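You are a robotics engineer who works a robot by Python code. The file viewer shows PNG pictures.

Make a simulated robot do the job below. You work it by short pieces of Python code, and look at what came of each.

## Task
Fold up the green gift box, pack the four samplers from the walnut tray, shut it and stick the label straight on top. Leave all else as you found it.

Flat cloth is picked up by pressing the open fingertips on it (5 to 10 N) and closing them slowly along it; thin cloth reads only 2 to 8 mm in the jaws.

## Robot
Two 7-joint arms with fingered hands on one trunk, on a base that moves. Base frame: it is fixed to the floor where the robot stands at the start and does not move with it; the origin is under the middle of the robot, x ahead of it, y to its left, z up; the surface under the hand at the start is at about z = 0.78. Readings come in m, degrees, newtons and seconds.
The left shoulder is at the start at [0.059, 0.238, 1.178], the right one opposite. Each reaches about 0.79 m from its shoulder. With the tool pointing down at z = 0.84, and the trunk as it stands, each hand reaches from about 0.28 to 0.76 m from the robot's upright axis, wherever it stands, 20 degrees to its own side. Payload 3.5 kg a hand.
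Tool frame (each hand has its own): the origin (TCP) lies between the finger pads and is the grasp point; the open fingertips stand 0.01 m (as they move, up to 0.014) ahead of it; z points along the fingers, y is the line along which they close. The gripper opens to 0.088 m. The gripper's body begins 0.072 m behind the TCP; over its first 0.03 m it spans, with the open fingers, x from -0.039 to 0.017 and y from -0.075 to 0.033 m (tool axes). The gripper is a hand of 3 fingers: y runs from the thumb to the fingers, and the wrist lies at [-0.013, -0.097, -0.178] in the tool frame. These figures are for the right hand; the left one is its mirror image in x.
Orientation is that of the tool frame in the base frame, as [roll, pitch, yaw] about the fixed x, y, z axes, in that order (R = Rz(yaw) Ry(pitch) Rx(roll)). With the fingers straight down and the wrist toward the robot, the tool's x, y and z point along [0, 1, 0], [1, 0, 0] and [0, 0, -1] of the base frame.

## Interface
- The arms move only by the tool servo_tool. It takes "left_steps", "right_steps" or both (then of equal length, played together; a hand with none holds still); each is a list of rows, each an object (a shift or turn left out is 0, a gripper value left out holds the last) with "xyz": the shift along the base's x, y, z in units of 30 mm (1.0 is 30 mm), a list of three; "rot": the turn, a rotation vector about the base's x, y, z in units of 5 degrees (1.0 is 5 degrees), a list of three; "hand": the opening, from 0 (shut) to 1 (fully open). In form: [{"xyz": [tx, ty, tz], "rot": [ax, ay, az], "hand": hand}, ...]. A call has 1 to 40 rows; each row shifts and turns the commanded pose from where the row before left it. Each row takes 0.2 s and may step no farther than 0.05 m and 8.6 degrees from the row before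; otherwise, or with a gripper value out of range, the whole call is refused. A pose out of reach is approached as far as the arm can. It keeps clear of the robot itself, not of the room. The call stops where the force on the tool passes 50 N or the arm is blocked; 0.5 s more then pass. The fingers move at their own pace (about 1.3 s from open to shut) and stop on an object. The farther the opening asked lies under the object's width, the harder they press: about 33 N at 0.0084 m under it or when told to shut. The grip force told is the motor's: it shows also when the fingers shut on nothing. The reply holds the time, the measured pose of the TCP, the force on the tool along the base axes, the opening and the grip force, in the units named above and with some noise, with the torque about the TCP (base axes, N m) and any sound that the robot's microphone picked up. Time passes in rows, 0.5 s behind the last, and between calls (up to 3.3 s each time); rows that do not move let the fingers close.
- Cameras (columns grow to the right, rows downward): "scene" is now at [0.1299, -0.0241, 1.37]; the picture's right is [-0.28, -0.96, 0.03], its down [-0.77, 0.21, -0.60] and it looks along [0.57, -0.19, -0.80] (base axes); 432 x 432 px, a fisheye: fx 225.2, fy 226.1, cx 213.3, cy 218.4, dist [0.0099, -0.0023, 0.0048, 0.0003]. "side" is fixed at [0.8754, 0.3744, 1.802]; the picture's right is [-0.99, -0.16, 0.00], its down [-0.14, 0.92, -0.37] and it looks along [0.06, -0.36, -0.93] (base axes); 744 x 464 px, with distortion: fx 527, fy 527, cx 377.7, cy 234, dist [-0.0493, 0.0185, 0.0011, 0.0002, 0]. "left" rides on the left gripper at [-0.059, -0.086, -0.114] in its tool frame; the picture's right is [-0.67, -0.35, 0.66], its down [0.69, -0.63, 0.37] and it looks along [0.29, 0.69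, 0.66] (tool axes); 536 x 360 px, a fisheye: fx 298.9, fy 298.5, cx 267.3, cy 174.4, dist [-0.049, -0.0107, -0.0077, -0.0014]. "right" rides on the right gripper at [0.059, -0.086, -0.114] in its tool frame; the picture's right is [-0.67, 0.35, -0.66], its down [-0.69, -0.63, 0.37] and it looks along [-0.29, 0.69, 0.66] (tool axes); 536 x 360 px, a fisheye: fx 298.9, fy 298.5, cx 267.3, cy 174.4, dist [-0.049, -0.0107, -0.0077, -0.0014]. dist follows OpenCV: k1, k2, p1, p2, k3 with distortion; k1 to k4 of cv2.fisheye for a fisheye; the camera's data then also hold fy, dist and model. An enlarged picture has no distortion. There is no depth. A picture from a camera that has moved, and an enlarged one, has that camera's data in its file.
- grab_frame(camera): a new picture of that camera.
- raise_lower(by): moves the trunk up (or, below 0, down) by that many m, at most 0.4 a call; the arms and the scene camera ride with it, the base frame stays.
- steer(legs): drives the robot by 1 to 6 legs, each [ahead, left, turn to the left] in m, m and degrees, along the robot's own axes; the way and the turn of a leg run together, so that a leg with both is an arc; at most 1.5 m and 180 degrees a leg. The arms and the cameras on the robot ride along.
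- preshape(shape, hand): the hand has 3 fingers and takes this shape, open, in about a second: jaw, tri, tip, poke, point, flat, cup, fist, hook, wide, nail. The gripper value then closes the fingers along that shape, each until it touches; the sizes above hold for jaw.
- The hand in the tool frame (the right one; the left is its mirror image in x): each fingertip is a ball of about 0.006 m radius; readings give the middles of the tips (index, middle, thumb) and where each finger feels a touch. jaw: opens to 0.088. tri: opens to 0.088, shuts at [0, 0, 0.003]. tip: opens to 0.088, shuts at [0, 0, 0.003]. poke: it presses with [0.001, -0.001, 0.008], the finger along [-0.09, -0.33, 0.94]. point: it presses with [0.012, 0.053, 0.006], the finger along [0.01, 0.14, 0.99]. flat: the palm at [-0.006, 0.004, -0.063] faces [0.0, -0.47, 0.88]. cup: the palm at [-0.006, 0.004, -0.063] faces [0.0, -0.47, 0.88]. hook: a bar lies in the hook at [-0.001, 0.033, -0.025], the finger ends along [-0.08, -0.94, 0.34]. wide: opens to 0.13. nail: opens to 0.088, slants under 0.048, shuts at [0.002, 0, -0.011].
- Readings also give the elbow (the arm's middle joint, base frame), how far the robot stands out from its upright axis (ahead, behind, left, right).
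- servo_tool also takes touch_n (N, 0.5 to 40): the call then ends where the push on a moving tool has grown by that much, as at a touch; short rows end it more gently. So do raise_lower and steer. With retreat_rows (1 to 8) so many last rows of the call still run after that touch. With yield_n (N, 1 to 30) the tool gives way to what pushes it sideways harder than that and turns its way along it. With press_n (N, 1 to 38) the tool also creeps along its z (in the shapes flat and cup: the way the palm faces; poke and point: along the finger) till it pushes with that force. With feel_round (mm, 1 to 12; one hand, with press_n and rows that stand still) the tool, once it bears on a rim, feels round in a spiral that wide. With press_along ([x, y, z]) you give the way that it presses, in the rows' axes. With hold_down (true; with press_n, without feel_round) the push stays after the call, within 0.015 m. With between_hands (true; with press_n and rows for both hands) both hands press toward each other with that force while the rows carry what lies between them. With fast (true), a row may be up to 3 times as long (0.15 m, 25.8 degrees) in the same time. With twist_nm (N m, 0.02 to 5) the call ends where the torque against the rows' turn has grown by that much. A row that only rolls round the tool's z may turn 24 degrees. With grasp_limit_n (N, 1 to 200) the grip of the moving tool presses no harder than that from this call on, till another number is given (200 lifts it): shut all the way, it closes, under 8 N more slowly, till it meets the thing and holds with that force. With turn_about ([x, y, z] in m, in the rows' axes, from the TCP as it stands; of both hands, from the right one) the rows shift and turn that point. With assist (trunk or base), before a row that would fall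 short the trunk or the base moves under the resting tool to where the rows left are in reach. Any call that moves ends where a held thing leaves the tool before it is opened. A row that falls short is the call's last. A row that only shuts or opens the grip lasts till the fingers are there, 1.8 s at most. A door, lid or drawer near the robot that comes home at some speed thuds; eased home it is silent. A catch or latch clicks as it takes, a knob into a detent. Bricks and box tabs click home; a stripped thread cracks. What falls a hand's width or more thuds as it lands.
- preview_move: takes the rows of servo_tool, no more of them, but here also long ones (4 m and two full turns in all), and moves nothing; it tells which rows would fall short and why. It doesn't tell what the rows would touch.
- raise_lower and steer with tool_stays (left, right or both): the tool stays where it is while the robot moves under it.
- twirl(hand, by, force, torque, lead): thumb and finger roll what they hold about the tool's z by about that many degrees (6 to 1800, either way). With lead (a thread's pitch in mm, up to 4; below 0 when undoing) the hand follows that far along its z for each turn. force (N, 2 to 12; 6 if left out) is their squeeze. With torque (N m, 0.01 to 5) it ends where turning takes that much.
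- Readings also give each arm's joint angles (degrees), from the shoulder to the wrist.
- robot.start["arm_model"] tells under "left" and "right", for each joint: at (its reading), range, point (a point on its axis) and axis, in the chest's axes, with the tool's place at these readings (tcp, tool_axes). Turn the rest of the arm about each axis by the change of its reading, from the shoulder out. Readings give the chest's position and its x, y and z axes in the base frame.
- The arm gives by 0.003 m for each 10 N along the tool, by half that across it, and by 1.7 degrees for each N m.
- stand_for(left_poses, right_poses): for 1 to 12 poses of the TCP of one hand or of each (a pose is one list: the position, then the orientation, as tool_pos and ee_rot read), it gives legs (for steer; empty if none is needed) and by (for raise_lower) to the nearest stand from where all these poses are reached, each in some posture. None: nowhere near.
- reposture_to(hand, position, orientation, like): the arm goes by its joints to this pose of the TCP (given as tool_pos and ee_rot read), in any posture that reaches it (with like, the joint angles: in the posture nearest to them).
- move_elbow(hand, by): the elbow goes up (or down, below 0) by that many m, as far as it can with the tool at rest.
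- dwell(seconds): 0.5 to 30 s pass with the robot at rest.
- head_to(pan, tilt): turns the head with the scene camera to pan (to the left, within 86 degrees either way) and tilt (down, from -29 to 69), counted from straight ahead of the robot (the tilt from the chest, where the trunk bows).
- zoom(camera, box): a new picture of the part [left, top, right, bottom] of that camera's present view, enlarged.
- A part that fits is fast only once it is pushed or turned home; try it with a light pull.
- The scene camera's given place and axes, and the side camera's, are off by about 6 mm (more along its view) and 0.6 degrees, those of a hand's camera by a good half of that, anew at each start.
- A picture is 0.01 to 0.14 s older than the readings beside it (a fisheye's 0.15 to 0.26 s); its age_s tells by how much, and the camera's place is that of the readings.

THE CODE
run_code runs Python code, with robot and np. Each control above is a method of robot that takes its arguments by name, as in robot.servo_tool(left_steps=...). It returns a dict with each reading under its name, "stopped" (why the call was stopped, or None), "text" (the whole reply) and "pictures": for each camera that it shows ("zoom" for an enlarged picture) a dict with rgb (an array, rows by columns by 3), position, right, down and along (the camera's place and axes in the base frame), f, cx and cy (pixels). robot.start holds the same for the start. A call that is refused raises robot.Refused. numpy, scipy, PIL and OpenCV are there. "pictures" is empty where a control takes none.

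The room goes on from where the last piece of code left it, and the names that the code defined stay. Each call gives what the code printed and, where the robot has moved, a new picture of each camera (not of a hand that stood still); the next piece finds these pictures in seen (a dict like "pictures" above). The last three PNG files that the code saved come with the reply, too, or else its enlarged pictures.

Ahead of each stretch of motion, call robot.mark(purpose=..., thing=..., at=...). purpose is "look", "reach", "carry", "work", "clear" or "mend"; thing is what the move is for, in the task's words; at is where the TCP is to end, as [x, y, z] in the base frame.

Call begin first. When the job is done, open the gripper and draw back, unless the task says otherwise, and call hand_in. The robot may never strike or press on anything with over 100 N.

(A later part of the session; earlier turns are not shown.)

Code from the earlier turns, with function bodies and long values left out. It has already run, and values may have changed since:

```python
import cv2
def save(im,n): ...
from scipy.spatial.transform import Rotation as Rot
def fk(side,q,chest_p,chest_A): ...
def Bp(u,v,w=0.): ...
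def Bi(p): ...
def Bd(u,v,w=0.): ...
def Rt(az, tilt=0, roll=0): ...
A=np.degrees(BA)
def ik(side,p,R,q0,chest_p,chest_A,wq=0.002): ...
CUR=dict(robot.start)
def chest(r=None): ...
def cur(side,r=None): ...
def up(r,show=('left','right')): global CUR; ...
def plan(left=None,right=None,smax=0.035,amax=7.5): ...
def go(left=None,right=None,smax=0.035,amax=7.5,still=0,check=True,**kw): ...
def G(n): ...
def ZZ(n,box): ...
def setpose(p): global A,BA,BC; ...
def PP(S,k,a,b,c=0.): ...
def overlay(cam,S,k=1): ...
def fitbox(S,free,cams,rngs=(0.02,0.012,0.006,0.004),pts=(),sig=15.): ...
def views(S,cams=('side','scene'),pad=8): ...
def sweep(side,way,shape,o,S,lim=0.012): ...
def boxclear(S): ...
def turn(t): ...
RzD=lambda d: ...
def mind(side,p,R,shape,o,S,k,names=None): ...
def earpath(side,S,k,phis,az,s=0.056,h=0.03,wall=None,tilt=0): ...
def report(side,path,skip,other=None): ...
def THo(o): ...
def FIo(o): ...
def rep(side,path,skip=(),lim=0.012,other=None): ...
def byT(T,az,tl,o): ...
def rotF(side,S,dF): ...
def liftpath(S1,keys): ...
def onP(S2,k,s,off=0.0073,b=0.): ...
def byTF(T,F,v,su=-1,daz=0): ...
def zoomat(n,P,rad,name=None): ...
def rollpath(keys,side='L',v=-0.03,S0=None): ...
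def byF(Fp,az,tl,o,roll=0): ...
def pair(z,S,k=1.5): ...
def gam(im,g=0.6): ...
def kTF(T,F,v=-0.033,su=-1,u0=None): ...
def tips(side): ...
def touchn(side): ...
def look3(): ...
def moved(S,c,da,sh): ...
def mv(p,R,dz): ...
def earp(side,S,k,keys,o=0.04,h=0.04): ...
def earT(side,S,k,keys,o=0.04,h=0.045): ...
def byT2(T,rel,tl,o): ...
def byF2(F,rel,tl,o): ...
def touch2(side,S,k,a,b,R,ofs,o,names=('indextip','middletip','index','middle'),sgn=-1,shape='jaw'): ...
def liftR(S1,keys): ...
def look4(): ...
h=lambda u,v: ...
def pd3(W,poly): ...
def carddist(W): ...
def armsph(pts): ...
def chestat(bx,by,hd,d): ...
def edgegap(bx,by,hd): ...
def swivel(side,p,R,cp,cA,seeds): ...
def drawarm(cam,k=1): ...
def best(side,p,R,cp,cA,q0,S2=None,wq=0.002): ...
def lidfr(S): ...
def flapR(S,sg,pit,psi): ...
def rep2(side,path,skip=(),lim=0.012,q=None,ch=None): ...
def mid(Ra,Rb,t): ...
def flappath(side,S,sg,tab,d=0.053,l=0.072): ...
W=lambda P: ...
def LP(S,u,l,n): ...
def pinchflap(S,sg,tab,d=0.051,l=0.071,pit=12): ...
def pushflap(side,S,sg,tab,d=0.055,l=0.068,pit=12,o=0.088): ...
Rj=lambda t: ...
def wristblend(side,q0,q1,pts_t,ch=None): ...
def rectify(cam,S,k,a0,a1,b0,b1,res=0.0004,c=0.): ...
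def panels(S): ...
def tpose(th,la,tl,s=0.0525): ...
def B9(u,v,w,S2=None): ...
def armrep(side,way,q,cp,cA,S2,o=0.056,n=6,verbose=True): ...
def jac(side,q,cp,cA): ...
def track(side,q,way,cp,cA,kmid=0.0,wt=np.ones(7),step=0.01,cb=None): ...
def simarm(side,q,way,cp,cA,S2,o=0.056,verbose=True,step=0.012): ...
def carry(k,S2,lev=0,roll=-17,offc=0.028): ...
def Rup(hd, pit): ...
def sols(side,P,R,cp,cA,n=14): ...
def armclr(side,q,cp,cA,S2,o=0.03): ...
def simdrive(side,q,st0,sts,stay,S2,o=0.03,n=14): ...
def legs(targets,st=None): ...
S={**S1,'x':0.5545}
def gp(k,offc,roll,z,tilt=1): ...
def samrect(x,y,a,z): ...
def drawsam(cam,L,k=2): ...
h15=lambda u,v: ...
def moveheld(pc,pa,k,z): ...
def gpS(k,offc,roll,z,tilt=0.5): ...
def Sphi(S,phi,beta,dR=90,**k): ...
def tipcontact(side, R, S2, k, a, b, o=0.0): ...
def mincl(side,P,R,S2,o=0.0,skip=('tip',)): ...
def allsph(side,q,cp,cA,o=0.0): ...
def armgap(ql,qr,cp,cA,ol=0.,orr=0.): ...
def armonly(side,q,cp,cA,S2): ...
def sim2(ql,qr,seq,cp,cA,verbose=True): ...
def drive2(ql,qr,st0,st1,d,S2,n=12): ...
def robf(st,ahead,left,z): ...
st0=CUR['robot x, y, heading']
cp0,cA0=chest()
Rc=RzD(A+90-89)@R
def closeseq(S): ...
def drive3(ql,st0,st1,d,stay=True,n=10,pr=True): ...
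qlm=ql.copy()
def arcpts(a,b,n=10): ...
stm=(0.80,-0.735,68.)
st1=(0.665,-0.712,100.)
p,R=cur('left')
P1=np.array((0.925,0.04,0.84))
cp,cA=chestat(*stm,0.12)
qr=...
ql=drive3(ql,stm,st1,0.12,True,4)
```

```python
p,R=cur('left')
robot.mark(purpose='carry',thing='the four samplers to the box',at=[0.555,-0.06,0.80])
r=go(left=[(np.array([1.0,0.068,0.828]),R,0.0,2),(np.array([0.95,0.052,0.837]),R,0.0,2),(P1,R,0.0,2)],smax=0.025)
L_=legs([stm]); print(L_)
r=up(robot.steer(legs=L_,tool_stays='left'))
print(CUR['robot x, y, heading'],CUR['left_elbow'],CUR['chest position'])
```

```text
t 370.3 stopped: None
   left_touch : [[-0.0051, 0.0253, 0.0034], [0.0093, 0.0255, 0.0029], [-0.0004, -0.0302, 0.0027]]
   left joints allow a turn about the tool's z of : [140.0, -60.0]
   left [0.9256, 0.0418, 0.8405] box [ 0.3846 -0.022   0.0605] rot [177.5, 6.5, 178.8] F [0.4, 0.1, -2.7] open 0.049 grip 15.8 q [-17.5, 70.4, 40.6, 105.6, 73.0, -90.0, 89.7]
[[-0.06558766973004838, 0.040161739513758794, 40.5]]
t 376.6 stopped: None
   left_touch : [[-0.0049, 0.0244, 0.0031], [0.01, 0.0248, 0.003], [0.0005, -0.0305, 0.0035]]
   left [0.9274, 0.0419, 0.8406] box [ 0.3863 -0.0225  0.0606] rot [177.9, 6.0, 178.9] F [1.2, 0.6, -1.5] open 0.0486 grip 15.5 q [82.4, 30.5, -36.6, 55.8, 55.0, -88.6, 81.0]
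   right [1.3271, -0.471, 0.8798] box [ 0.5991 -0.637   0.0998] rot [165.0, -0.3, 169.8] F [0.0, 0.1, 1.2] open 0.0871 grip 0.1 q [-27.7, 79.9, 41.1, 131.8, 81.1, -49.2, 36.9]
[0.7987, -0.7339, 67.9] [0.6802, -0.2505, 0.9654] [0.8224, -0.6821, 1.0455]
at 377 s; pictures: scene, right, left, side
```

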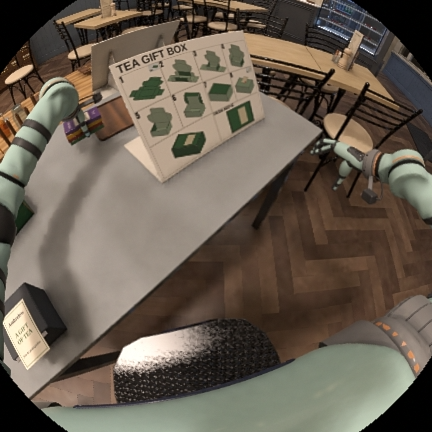

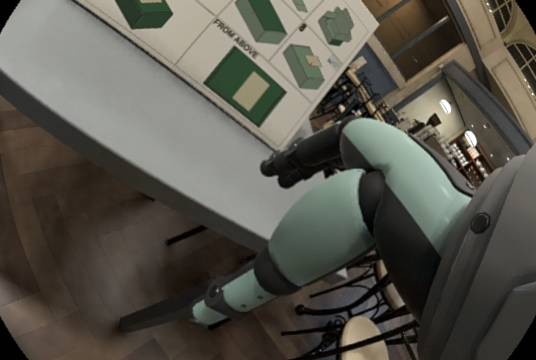

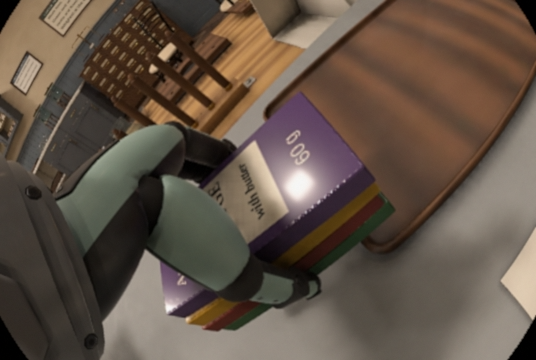

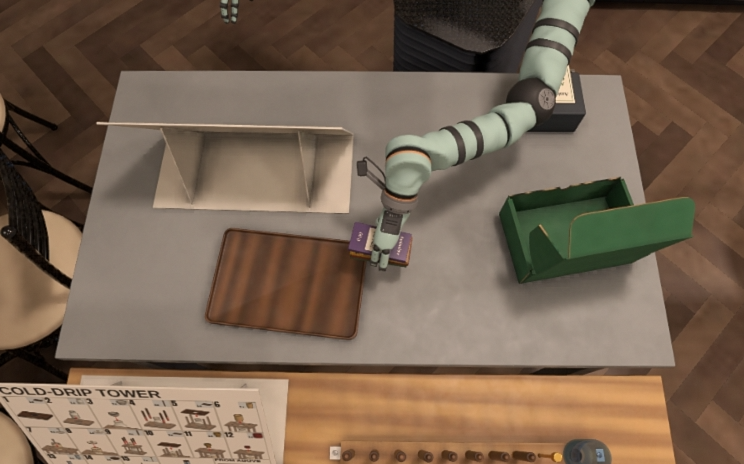

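```python
z1=ZZ('scene',[115,30,270,185]); save(cv2.resize(z1['rgb'],None,fx=2,fy=2,interpolation=cv2.INTER_CUBIC),'a.png')
z2=ZZ('right',[190,0,370,150]); save(cv2.resize(z2['rgb'],None,fx=1.5,fy=1.5,interpolation=cv2.INTER_CUBIC),'b.png')
```

```text
at 377 s; pictures: a.png, b.png
```

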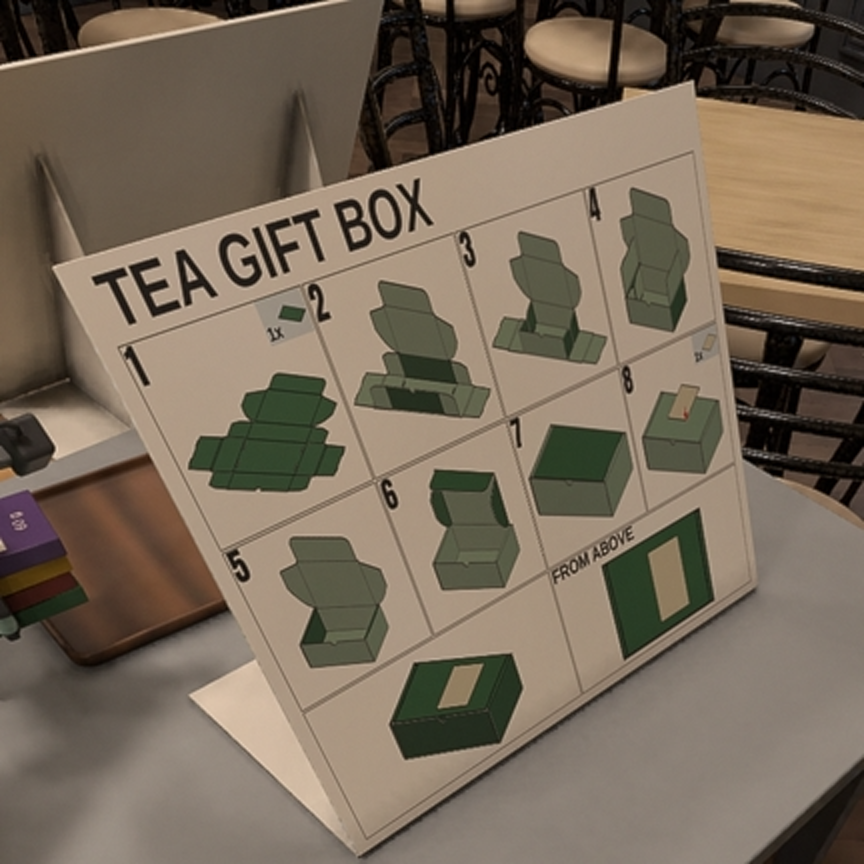

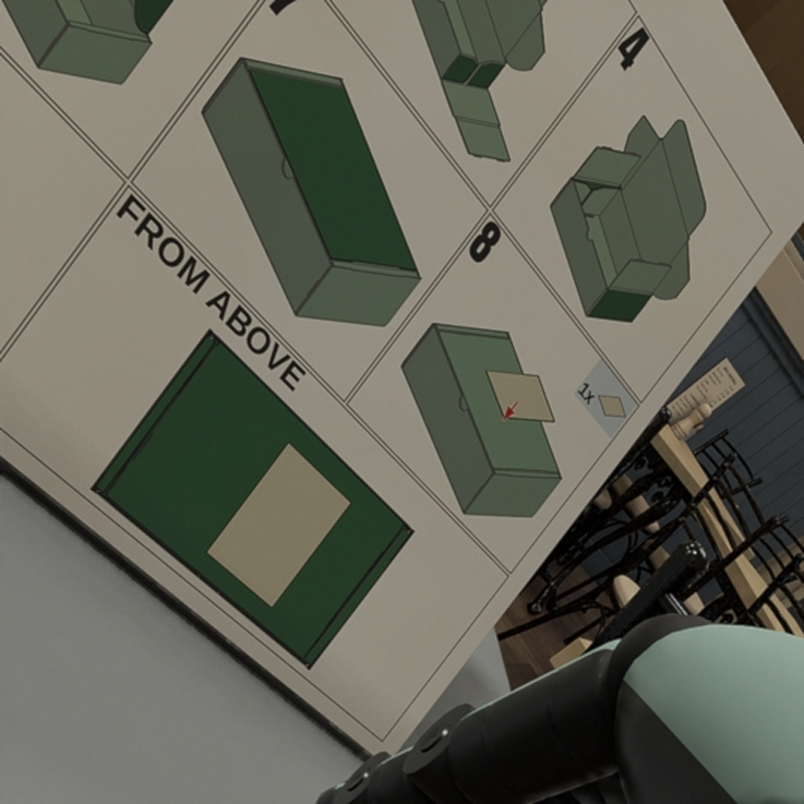

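```python
p,R=cur('left'); Rc=RzD(A+90-89)@R
way=[(np.array([0.86,0.0,0.875]),mid(R,Rc,0.3),0.0,3),(Bp(0.21,-0.045,0.122),mid(R,Rc,0.65),0.0,3),(Bp(0.06,-0.045,0.125),Rc,0.0,5),(Bp(0.01,-0.035,0.125),Rc,0.0,3)]
sweep('left',way,'jaw',0.05,S,0.03)
cp,cA=chest(); _=sim2(CUR['left_joint angles'],CUR['right_joint angles'],[('w',w[:2],None,S) for w in way],cp,cA)
stn=CUR['robot x, y, heading']
for a_,l_,z_ in[(0.47,-0.17,0.99),(0.5,-0.17,0.98)]:
    Pr0=robf(stn,a_,l_,z_); Rr0=Rt(stn[2]+15,10,40)
    qr,e,a,pts=ik('right',Pr0,Rr0,[48,52,-20,122,85,-65,65],cp,cA,wq=0.01); print('ready',qr.round(0),e,pts[3].round(2),Pr0.round(3))
    print('right ride',np.min([armclr('right',qr,*chestat(*s,0.12),S,0.088) for s in arcpts(stn,st1)],0).round(3),Bi(fk('right',qr,*chestat(*st1,0.12))[0]).round(3))
    ql=drive3(_[0],stn,st1,0.12,True,4); print('gap',armgap(ql,qr,*chestat(*st1,0.12),0.05,0.0))
    print('joint path',np.min([armclr('right',np.array(CUR['right_joint angles'])*(1-t)+qr*t,cp,cA,S,0.088) for t in np.linspace(0,1,10)],0).round(3))
```

```text
left {'middle/dR': (19, np.float64(2.5)), 'index/dR': (20, np.float64(2.6)), 'middletip/dR': (28, np.float64(2.5)), 'indextip/dR': (28, np.float64(2.6))}
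w       | l [73, 41, -30, 81, 64, -110, 98] e[0.61, -0.25, 0.95] [55, 90, 52, 116] gap 0.357
w       | l [64, 53, -22, 100, 78, -126, 112] e[0.53, -0.27, 0.95] [91, 87, 48, 112] gap 0.358
w       | l [38, 73, -2, 117, 88, -122, 114] e[0.41, -0.34, 0.96] [176, 88, 50, 115] gap 0.359
w       | l [25, 74, 11, 117, 87, -116, 105] e[0.38, -0.37, 0.96] [312, 110, 97, 132] gap 0.36
ready [ 40.  74.  -0. 133. 101. -70.  82.] 0.00013532027374888367 [ 1.36 -0.72  0.97] [ 1.133 -0.362  0.99 ]
right ride [0.106 0.167 0.174 0.157] [ 0.127 -0.218  0.23 ]
    [  66.   50.  -27.  107.   82. -128.  115.] [ 0.36 -0.34  0.96] [357.  60. 141. 135.]
    [  85.   21.  -42.   85.   70. -121.  111.] [ 0.36 -0.36  0.98] [357.  60. 147. 136.]
gap 0.07812926354829268
joint path [0.175 0.507 0.462 0.114]
ready [ 44.  71.  -6. 127.  99. -69.  78.] 9.230313079578464e-05 [ 1.35 -0.7   0.97] [ 1.144 -0.335  0.98 ]
right ride [0.075 0.146 0.172 0.149] [ 0.132 -0.188  0.221]
    [  66.   50.  -27.  107.   82. -128.  115.] [ 0.36 -0.34  0.96] [357.  60. 141. 135.]
    [  85.   21.  -42.   85.   70. -121.  111.] [ 0.36 -0.36  0.98] [357.  60. 147. 136.]
gap 0.07120501598252657
joint path [0.147 0.504 0.465 0.114]
at 377 s; pictures: none, as the robot has not moved
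```

```python
way=[(np.array([0.86,0.0,0.875]),mid(R,Rc,0.3),0.0,3),(Bp(0.21,-0.05,0.122),mid(R,Rc,0.65),0.0,3),(Bp(0.07,-0.05,0.125),Rc,0.0,5),(Bp(0.02,-0.042,0.125),Rc,0.0,3)]
r=go(left=way)
Pr0=robf(stn,0.47,-0.17,0.99); Rr0=Rt(stn[2]+15,10,40)
qr,e,a,pts=ik('right',Pr0,Rr0,[50,45,-22,125,90,-70,65],cp,cA,wq=0.01); print(qr.round(0),pts[3].round(2))
robot.mark(purpose='reach',thing='right dust flap of the box',at=[0.69,0.01,0.95])
r=up(robot.reposture_to(hand='right',position=Pr0.tolist(),orientation=Rot.from_matrix(Rr0).as_euler('xyz',degrees=True).tolist(),like=qr.tolist()))
print(CUR['right_elbow'],CUR['left_elbow'])
```

```text
t 379.8 stopped: None
   left_touch : [[-0.0045, 0.0247, 0.0027], [0.0105, 0.0251, 0.0024], [-0.0001, -0.0293, 0.0022]]
   left joints allow a turn about the tool's z of : [140.0, -40.0]
   left [0.5877, -0.096, 0.9054] box [ 0.0203 -0.0434  0.1254] rot [178.1, 5.9, -161.4] F [-0.3, 0.3, -1.3] open 0.0482 grip 15.9 q [26.3, 74.6, 9.5, 119.0, 88.3, -118.5, 108.5]
[ 40.  69.   2. 133. 102. -76.  83.] [ 1.35 -0.71  0.95]
t 382.7 stopped: None
   left_touch : [[-0.0065, 0.0242, 0.003], [0.0094, 0.0247, 0.0025], [0.0007, -0.0296, 0.0022]]
   left [0.5853, -0.0968, 0.9051] box [ 0.0177 -0.0434  0.1251] rot [178.0, 5.8, -161.4] F [-0.4, -0.9, -1.2] open 0.0487 grip 16.1 q [26.3, 74.7, 9.5, 119.1, 88.4, -118.6, 108.6]
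   right [1.1331, -0.3619, 0.9899] box [ 0.4507 -0.4711  0.2099] rot [169.9, -40.0, 172.9] F [-1.1, 0.9, -0.4] open 0.0871 grip 0.0 q [39.0, 72.8, 1.6, 133.1, 102.0, -71.1, 81.5]
[1.3564, -0.7268, 0.9728] [0.3841, -0.3713, 0.9671]
at 383 s; pictures: scene, right, left, side
```

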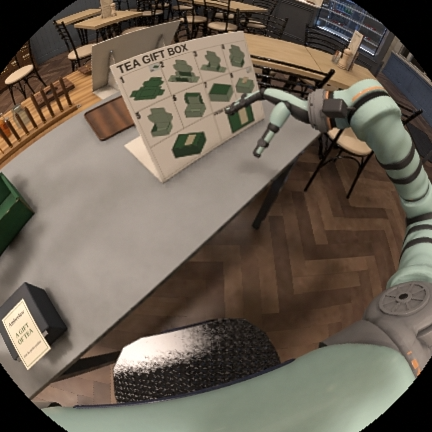

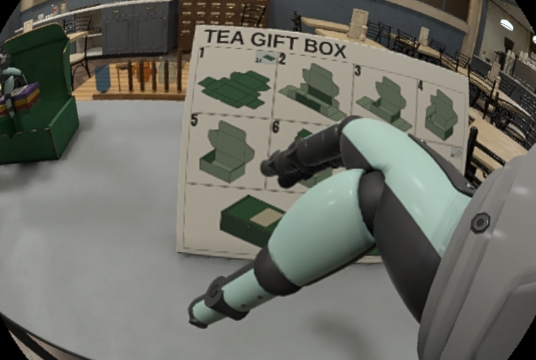

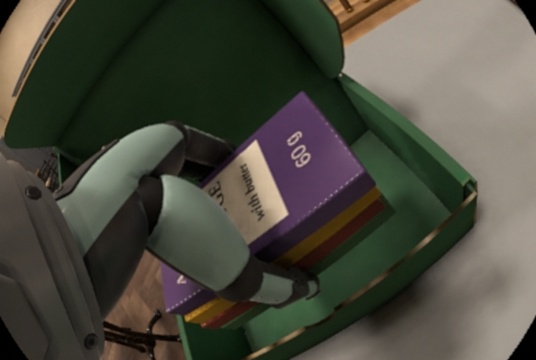

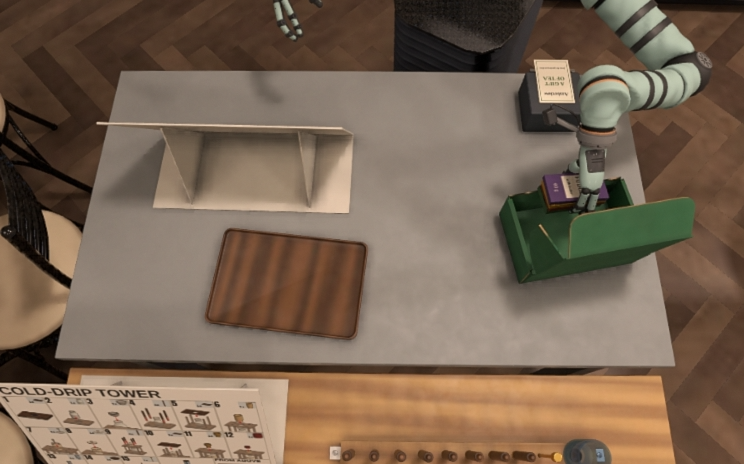

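```python
stn=CUR['robot x, y, heading']; qr=CUR['right_joint angles']
print(np.min([armclr('right',qr,*chestat(*s,0.12),S,0.088) for s in arcpts(stn,st1)],0).round(3),[round(edgegap(*s),3) for s in arcpts(stn,st1)])
ql=drive3(CUR['left_joint angles'],stn,st1,0.12,True,4); g=armgap(ql,qr,*chestat(*st1,0.12),0.05,0.088); print(g)
assert g>0.04
robot.mark(purpose='carry',thing='the four samplers to the box',at=[0.555,-0.06,0.80])
r=up(robot.steer(legs=legs([st1]),tool_stays='left'))
print(CUR['robot x, y, heading'],CUR['left_elbow'],CUR['right_elbow'],CUR['chest position'])
```

```text
[0.109 0.17  0.176 0.152] [np.float64(0.048), np.float64(0.044), np.float64(0.04), np.float64(0.037), np.float64(0.036), np.float64(0.036), np.float64(0.037), np.float64(0.039), np.float64(0.042), np.float64(0.046), np.float64(0.044)]
    [  67.   50.  -28.  108.   84. -131.  119.] [ 0.36 -0.34  0.96] [347.  60. 138. 136.]
    [  86.   20.  -43.   86.   72. -123.  113.] [ 0.36 -0.36  0.98] [347.  60. 144. 138.]
0.04936470504795418
t 387.9 stopped: None
   left_touch : [[-0.0052, 0.0255, 0.0033], [0.0091, 0.0257, 0.0028], [-0.0002, -0.0298, 0.0022]]
   left [0.5785, -0.0961, 0.9059] box [ 0.0115 -0.0405  0.1259] rot [177.6, 5.9, -160.7] F [0.1, -0.4, -1.7] open 0.0479 grip 15.8 q [86.4, 20.0, -43.1, 86.6, 72.5, -124.6, 114.8]
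   right [0.7446, -0.2188, 0.9905] box [ 0.1291 -0.2103  0.2105] rot [169.8, -40.1, -154.2] F [0.0, 0.9, 0.6] open 0.0871 grip 0.1 q [39.1, 73.0, 1.8, 133.3, 102.1, -71.2, 81.8]
[0.6648, -0.7118, 100.2] [0.3649, -0.3579, 0.9633] [1.1276, -0.4032, 0.9692] [0.6542, -0.6551, 1.0455]
at 388 s; pictures: scene, right, left, side
```

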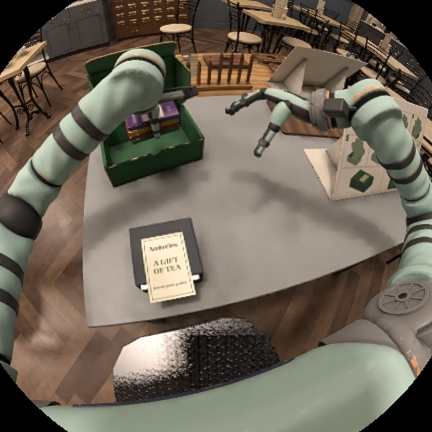

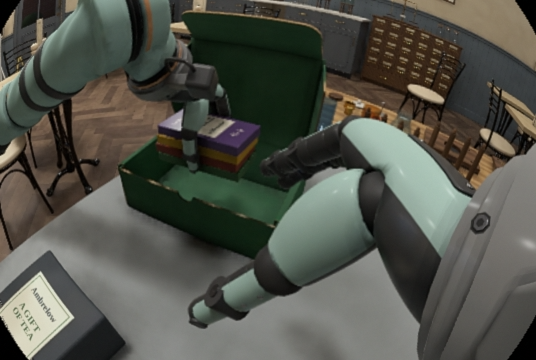

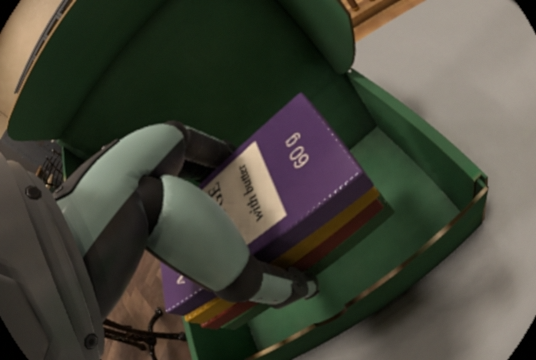

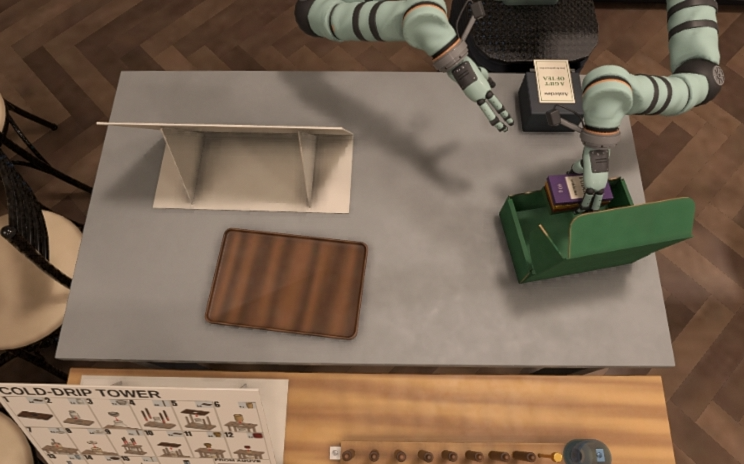

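```python
Vr=views(S,('scene','right'))+[G('left')]; Vs=views(S,('side',))
Sa=fitbox(S,['x','y','a'],Vs,(0.008,0.005,0.004))
for V in([Vr[0]],[Vr[1]],[Vr[2]],Vr): Sb=fitbox(S,['x','y','a'],V,(0.012,0.008,0.005,0.004))
Sb=fitbox(Sb,['x','y','a','B','lid','tuck','dR','dL','F'],Vr,(0.005,0.004))
save(overlay(Vr[0],Sb,2),'a.png'); save(overlay(Vr[1],Sb,2),'b.png'); save(overlay(Vr[2],Sb,2),'c.png')
```

```text
{'x': 0.5554, 'y': -0.0623, 'a': 18.5} sd [0.  0.  0.1] n 265 med 0.27
{'x': 0.5506, 'y': -0.0602, 'a': 18.4} sd [0.  0.  0.1] n 200 med 0.72
{'x': 0.5552, 'y': -0.0619, 'a': 18.9} sd [0.  0.  0.1] n 203 med 0.3
{'x': 0.557, 'y': -0.0579, 'a': 19.3} sd [0.  0.  0.1] n 166 med 0.43
{'x': 0.5552, 'y': -0.0598, 'a': 19.7} sd [0.  0.  0.1] n 535 med 1.02
{'x': 0.5553, 'y': -0.0595, 'a': 19.8, 'B': 87.0, 'lid': -5.8, 'tuck': 54.8, 'dR': 77.7, 'dL': 101.6, 'F': 85.9} sd [0.  0.  0.1 0.9 1.4 0.4 0.3 0.9 0.3] n 557 med 0.97
at 388 s; pictures: a.png, b.png, c.png
```

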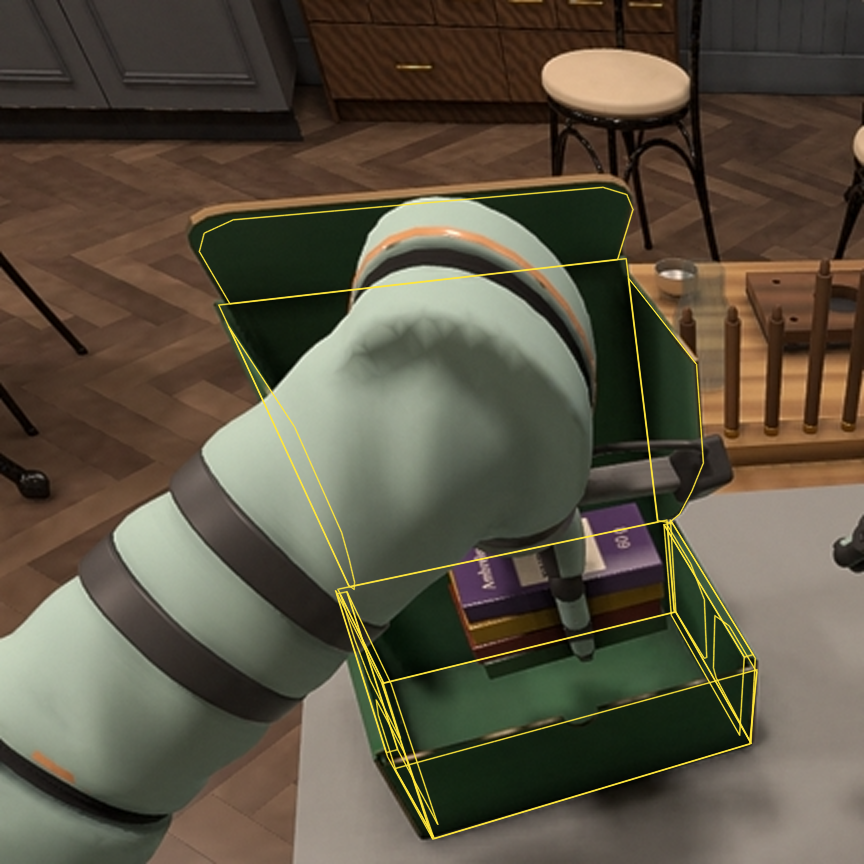

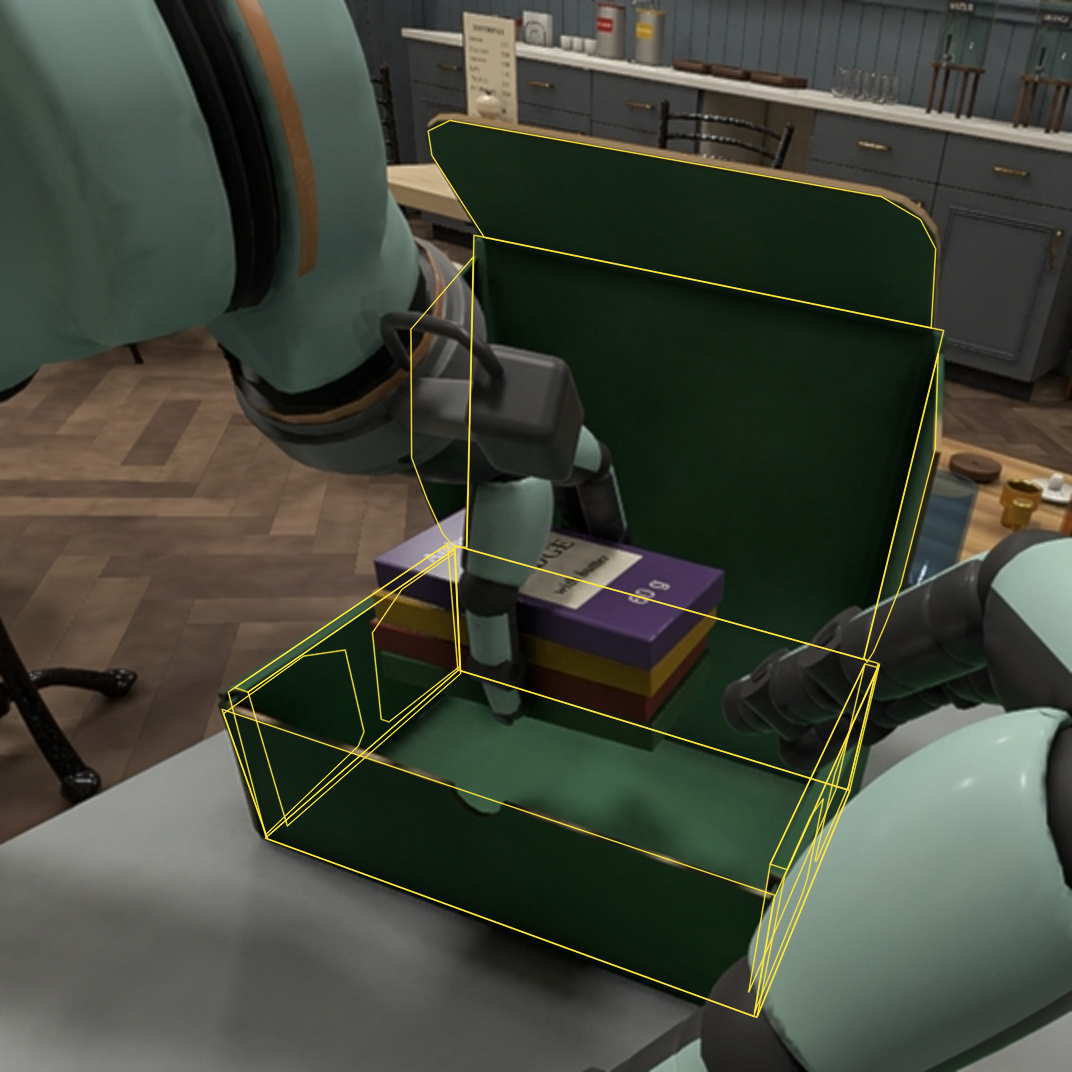

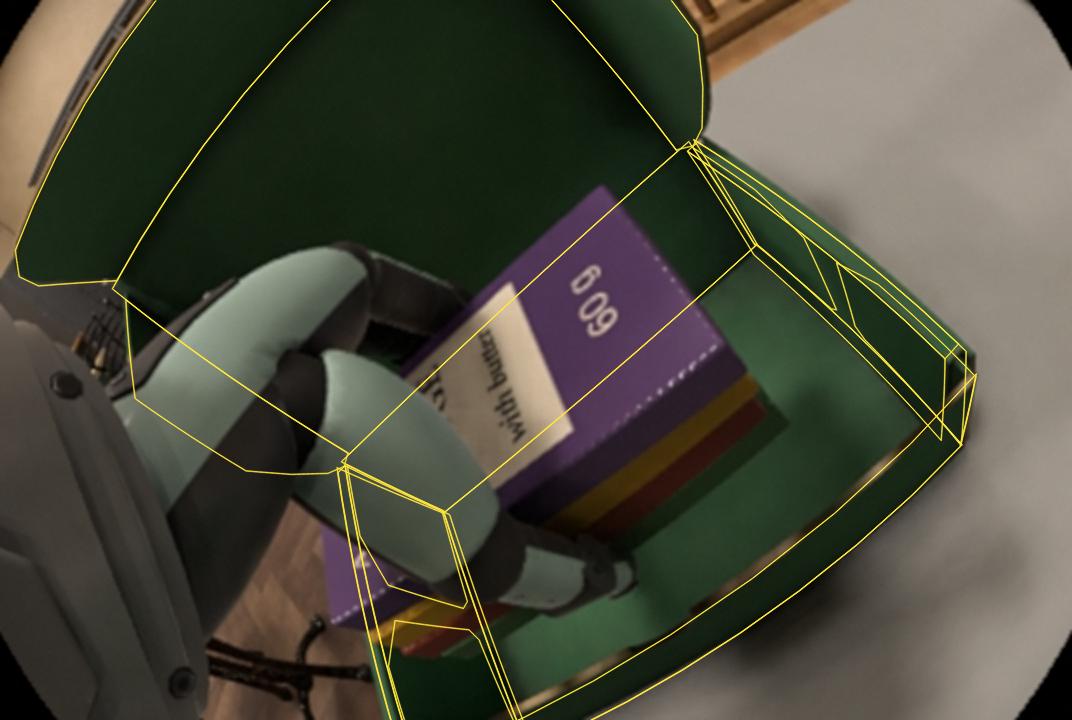

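```python
S={**S,'x':0.5555,'y':-0.0607,'a':18.9,'dR':77.0}; setpose([S['x'],S['y'],np.radians(S['a'])])
p,R=cur('left'); Rc=Rt(A+90,2,-6)
way=[(Bp(0.004,-0.012,0.112),Rc,0.0,2),(Bp(0,0.002,0.085),Rc,0.0,2),(Bp(0,0.004,0.04),Rc,0.0,2),(Bp(0,0.004,0.021),Rc,0.0,2)]
sweep('left',way+[(Bp(0,0.004,0.014),Rc,0.0)],'jaw',0.068,S,0.025)
cp,cA=chest(); _=sim2(CUR['left_joint angles'],CUR['right_joint angles'],[('w',w[:2],None,S) for w in way],cp,cA)
r=go(left=way,smax=0.028)
r=up(robot.servo_tool(left_steps=[{'xyz':[0,0,-0.003/0.03]}]*3,touch_n=2.0),['left'])
```

```text
left {'index/B': (22, np.float64(5.0)), 'indextip/B': (22, np.float64(5.0)), 'middle/B': (22, np.float64(5.0)), 'middletip/B': (22, np.float64(5.0)), 'indextip/base': (4, np.float64(5.0)), 'middletip/base': (3, np.float64(5.0)), 'thumbtip/base': (2, np.float64(5.0)), 'thumb/F': (24, np.float64(5.0)), 'indextip/table': (7, np.float64(5.0)), 'middletip/table': (5, np.float64(5.0)), 'thumbtip/table': (4, np.float64(5.0)), 'middle/base': (19, np.float64(5.0)), 'index/base': (20, np.float64(5.0)), 'thumb/base': (20, np.float64(5.0)), 'index/table': (23, np.float64(5.0)), 'middle/table': (21, np.float64(5.0)), 'thumb/table': (23, np.float64(5.0))}
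w       | l [86, 20, -43, 80, 67, -115, 106] e[0.36, -0.35, 0.97] [349, 91, 132, 139] gap 0.086
w       | l [85, 21, -45, 77, 63, -108, 102] e[0.36, -0.36, 0.96] [359, 74, 127, 131] gap 0.102
w       | l [81, 20, -48, 75, 58, -101, 100] e[0.36, -0.36, 0.94] [364, 58, 105, 112] gap 0.118
w       | l [80, 20, -49, 74, 55, -98, 100] e[0.36, -0.37, 0.93] [367, 40, 95, 103] gap 0.125
t 390.5 stopped: None
   left_touch : [[-0.0053, 0.0265, 0.003], [0.0087, 0.0251, 0.0029], [-0.0007, -0.0299, 0.0021]]
   left joints allow a turn about the tool's z of : [100.0, -60.0]
   left [0.5518, -0.0558, 0.8012] box [-0.0019  0.0058  0.0212] rot [177.8, 6.0, -161.3] F [0.2, 0.2, -0.8] open 0.048 grip 15.7 q [79.2, 19.7, -48.1, 75.0, 55.0, -99.1, 99.3]
t 391.8 stopped: stopped in row 3 (left hand): the force on the tool changed by as much as was asked; the commanded pose now lies on the row's line, as far along as the tool got
   left_touch : [[-0.0062, 0.0263, 0.0031], [0.0088, 0.0251, 0.0027], [-0.0014, -0.03, 0.0022]]
   left joints allow a turn about the tool's z of : [100.0, -60.0]
   stopped in row 3 (left hand) : the force on the tool changed by as much as was asked; the commanded pose now lies on the row's line, as far along as the tool got
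   left [0.5517, -0.0586, 0.7949] box [-0.0029  0.0032  0.0149] rot [177.9, 5.9, -161.2] F [0.1, -0.1, -0.2] open 0.0479 grip 16.1 q [78.6, 19.6, -48.4, 75.0, 54.4, -98.7, 99.4]
at 392 s; pictures: scene, left, side
```

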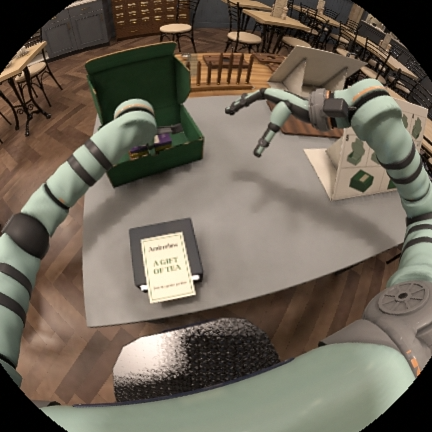

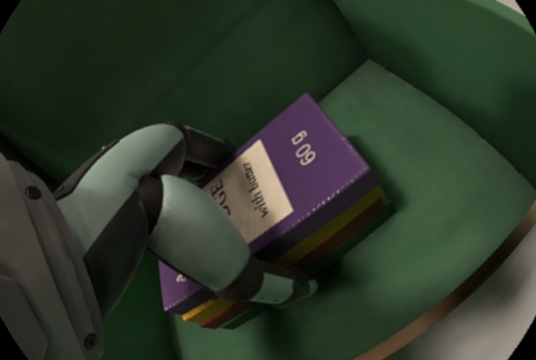

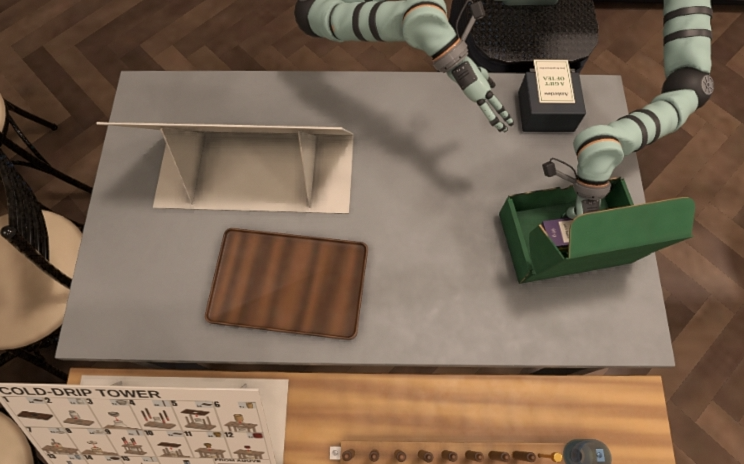

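```python
def tipc(side,R,S2,k,a,b,gap=0.0):
    # TCP of the shut hand: the tips' centroid over (a,b) of panel k, the foremost ball 'gap' off its outer face
    M=panels(S2)[k][0]; n=-M[:3,2]; C=PP(S2,k,a,b,-0.00125)
    T=np.array([[0.005,0.006,0.003],[-0.009,0.006,0.003],[0,-0.007,0.003]])*([-1,1,1] if side=='left' else 1)
    W_=T@R.T; c=W_.mean(0); c=c-n*(c@n-(W_@n).min())
    return C+n*(0.0062+gap)-c
print(CUR['left_fingertips'])
RL0=Rt(A+72,6,0); RL1=Rt(A+45,22,25); RF=Rt(A+100,10,45); RD=Rt(A+125,10,18)
S97=Sphi(S,97.2,53.5,77)
PL=tipc('left',RL0,S97,'tuck',-0.015,0.052,0.012); PR=tipcontact('right',RF,S97,'dR',0.056,0.09)+Bd(0.015,0,0)
print(Bi(PL),Bi(PR),mincl('left',tipc('left',RL0,S97,'tuck',-0.015,0.052),RL0,S97),mincl('right',tipcontact('right',RF,S97,'dR',0.056,0.09),RF,S97))
p,R=cur('left'); o=0.068/0.088
wl=[(p,R,o,1),(p+[0,0,0.03],R,o,1.5),(Bp(-0.003,-0.005,0.085),R,o,1.5),(Bp(-0.008,-0.03,0.16),mid(R,RL0,0.4),0.0),(Bp(-0.012,-0.02,0.25),mid(R,RL0,0.8),0.0),(Bp(-0.014,0.02,0.303),RL0,0.0),(Bp(-0.015,0.055,0.305),RL0,0.0,1.5),(PL,RL0,0.0,2)]
sweep('left',wl[:4],'jaw',0.068,S,0.02); sweep('left',wl[2:],'jaw',0.03,S,0.02)
pr,Rr_=cur('right')
wr=[(pr,Rr_,0.0,2),(Bp(0.165,-0.09,0.195),mid(Rr_,RF,0.6),0.0,7),(Bp(0.16,0.0,0.18),RF,0.0,5),(PR,RF,0.0,3)]
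sweep('right',wr,'jaw',0.0,S,0.03)
cp,cA=chest(); _=sim2(CUR['left_joint angles'],CUR['right_joint angles'],[('w',wl[2][:2],wr[0][:2],S),('w',wl[3][:2],wr[1][:2],S),('w',wl[4][:2],wr[2][:2],S),('w',wl[5][:2],wr[2][:2],S),('w',wl[7][:2],wr[3][:2],S)]+closeseq(S)[1:],cp,cA)
```

```text
[[-0.0045, 0.0275, 0.0041], [0.0096, 0.0288, 0.0032], [-0.0004, -0.0342, 0.0019]]
[-0.01434103  0.08192268  0.28637805] [0.15055936 0.0406289  0.1737149 ] (np.float64(0.015279644417611472), 'thumb') (np.float64(0.019307562106027826), 'index')
left {'indextip/base': (5, np.float64(0.0)), 'middle/base': (20, np.float64(0.0)), 'middletip/base': (4, np.float64(0.0)), 'thumbtip/base': (3, np.float64(0.0)), 'indextip/table': (8, np.float64(0.0)), 'middletip/table': (6, np.float64(0.0)), 'thumbtip/table': (5, np.float64(0.0))}
left {'indextip/base': (4, np.float64(0.0)), 'middle/base': (19, np.float64(0.0)), 'middletip/base': (3, np.float64(0.0)), 'thumbtip/base': (3, np.float64(0.0)), 'indextip/table': (7, np.float64(0.0)), 'middletip/table': (5, np.float64(0.0)), 'thumbtip/table': (6, np.float64(0.0)), 'middle/tuck': (20, np.float64(3.3)), 'middletip/tuck': (14, np.float64(3.8)), 'indextip/tuck': (16, np.float64(4.4)), 'thumbtip/tuck': (1, np.float64(5.8)), 'thumb/tuck': (13, np.float64(6.0))}
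right {'indextip/dR': (14, np.float64(3.7)), 'index/dR': (25, np.float64(3.7)), 'middletip/dR': (24, np.float64(3.7)), 'thumbtip/dR': (16, np.float64(4.0)), 'thumb/dR': (29, np.float64(4.0))}
w       | l [83, 21, -44, 79, 63, -111, 103] e[0.36, -0.36, 0.95] [364, 52, 99, 105] | r [39, 73, 1, 133, 102, -71, 82] e[1.13, -0.4, 0.97] [160, 272, 250, 136] gap 0.097
w       | l [88, 23, -39, 88, 74, -122, 103] e[0.35, -0.35, 0.98] [365, 86, 131, 131] | r [54, 60, -10, 103, 106, -74, 59] e[1.06, -0.34, 0.94] [66, 205, 248, 110] gap 0.131
w       | l [97, 25, -34, 82, 82, -125, 92] e[0.35, -0.34, 1.04] [375, 104, 168, 165] | r [67, 47, -16, 77, 106, -75, 45] e[0.99, -0.29, 0.94] [39, 138, 244, 108] gap 0.16
w       | l [106, 23, -31, 65, 79, -117, 75] e[0.37, -0.34, 1.08] [403, 127, 206, 215] | r [67, 47, -16, 77, 106, -75, 45] e[0.99, -0.29, 0.94] [39, 138, 244, 113] gap 0.186
w       | l [112, 19, -33, 40, 70, -97, 55] e[0.41, -0.34, 1.1] [425, 99, 216, 228] | r [74, 42, -17, 63, 105, -75, 38] e[0.95, -0.28, 0.96] [42, 111, 231, 116] gap 0.175
t80     | l [97, 25, -35, 80, 70, -112, 74] e[0.35, -0.34, 1.03] [406, 97, 205, 208] | r [69, 43, -19, 76, 101, -72, 47] e[0.97, -0.29, 0.94] [54, 99, 232, 106] gap 0.136
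t65     | l [90, 28, -37, 96, 69, -114, 76] e[0.33, -0.35, 1.0] [405, 100, 191, 182] | r [63, 45, -18, 83, 99, -70, 48] e[0.99, -0.3, 0.92] [48, 87, 237, 88] gap 0.134
t50     | l [83, 31, -42, 109, 62, -109, 70] e[0.31, -0.37, 0.97] [408, 105, 156, 159] | r [58, 45, -17, 87, 97, -67, 47] e[1.0, -0.32, 0.9] [45, 89, 240, 71] gap 0.132
t35     | l [75, 34, -49, 118, 50, -99, 61] e[0.28, -0.39, 0.93] [422, 109, 81, 136] | r [82, 31, -29, 64, 97, -80, 22] e[0.88, -0.26, 0.97] [48, 41, 200, 73] gap 0.065
t32     | l [74, 34, -51, 114, 45, -92, 58] e[0.28, -0.4, 0.92] [431, 98, 60, 125] | r [81, 31, -29, 66, 97, -80, 22] e[0.88, -0.26, 0.96] [127, 56, 200, 133] gap 0.067
t20     | l [72, 34, -52, 114, 42, -91, 58] e[0.28, -0.4, 0.92] [429, 94, 43, 113] | r [79, 32, -29, 69, 96, -79, 23] e[0.89, -0.27, 0.95] [119, 70, 198, 120] gap 0.063
t0      | r [71, 34, -30, 81, 93, -77, 27] e[0.92, -0.28, 0.92] [99, 84, 177, 91] gap 0.036
at 392 s; pictures: none, as the robot has not moved
```

```python
p,R=cur('left'); o=0.068/0.088
wl=[(p+[0,0,0.03],R,o,1.5),(Bp(-0.003,-0.003,0.085),R,o,1.5),(Bp(-0.008,-0.03,0.16),mid(R,RL0,0.4),0.0),(Bp(-0.012,-0.022,0.25),mid(R,RL0,0.8),0.0),(Bp(-0.014,0.015,0.308),RL0,0.0),(Bp(-0.015,0.058,0.31),RL0,0.0,1.5),(PL,RL0,0.0,2)]
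wr=[(Bp(0.14,-0.2,0.208),Rr_,0.0,3),(Bp(0.165,-0.09,0.195),mid(Rr_,RF,0.6),0.0,5),(Bp(0.16,0.0,0.18),RF,0.0,5),(PR,RF,0.0,3)]
st_=plan(wl,wr); print(len(st_['left_steps']),robot.preview_move(**st_)['text'][:200])
st_['left_steps']=[{'hand':o}]+st_['left_steps']; st_['right_steps']=[{}]+st_['right_steps']
robot.mark(purpose='reach',thing='lid of the box (tuck and right dust flap)',at=[float(v) for v in PL])
r=up(robot.servo_tool(**st_))
print(CUR['left_elbow'],CUR['right_elbow'],CUR['left_fingertips'],CUR['right_fingertips'])
Vs=views(S,('side',)); Sa=fitbox(S,['x','y','a'],Vs,(0.008,0.005,0.004))
save(overlay(G('left'),S,2),'a.png'); save(overlay(G('right'),S,2),'b.png'); save(overlay(views(S,('scene',))[0],S,2),'c.png')
```

```text
16 every row is in reach
left fingertips at the last pose, as now bent (base frame): [[0.521, 0.041, 1.065], [0.507, 0.042, 1.066], [0.518, -0.021, 1.06]]
right fingertips at the last pose, as now bent (
t 397.3 stopped: None
   left joints allow a turn about the tool's z of : [30.0, -30.0]
   right joints allow a turn about the tool's z of : [90.0, -40.0]
   left [0.5167, 0.0135, 1.0664] box [-0.0127  0.0828  0.2864] rot [174.2, 0.2, -178.8] F [0.3, -1.1, 0.5] open 0.0 grip 15.6 q [111.8, 19.1, -32.5, 41.0, 70.1, -98.2, 56.1]
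   right [0.6847, 0.0269, 0.9525] box [0.1506 0.041  0.1725] rot [170.2, -44.9, -151.2] F [-0.2, 0.1, 0.4] open 0.0189 grip 0.0 q [73.9, 42.5, -17.7, 64.7, 105.2, -74.2, 38.6]
[0.4046, -0.3427, 1.1017] [0.9568, -0.2798, 0.958] [[-0.0072, -0.0004, 0.0031], [0.0104, 0.0009, 0.0029], [0.0014, -0.0009, 0.0007]] [[0.0043, 0.0446, 0.0037], [-0.0091, -0.0002, 0.0034], [0.0009, -0.0036, 0.0018]]
{'x': 0.5552, 'y': -0.0625, 'a': 18.5} sd [0.  0.  0.1] n 237 med 0.28
at 399 s; pictures: scene, right, left, side, a.png, b.png, c.png
```

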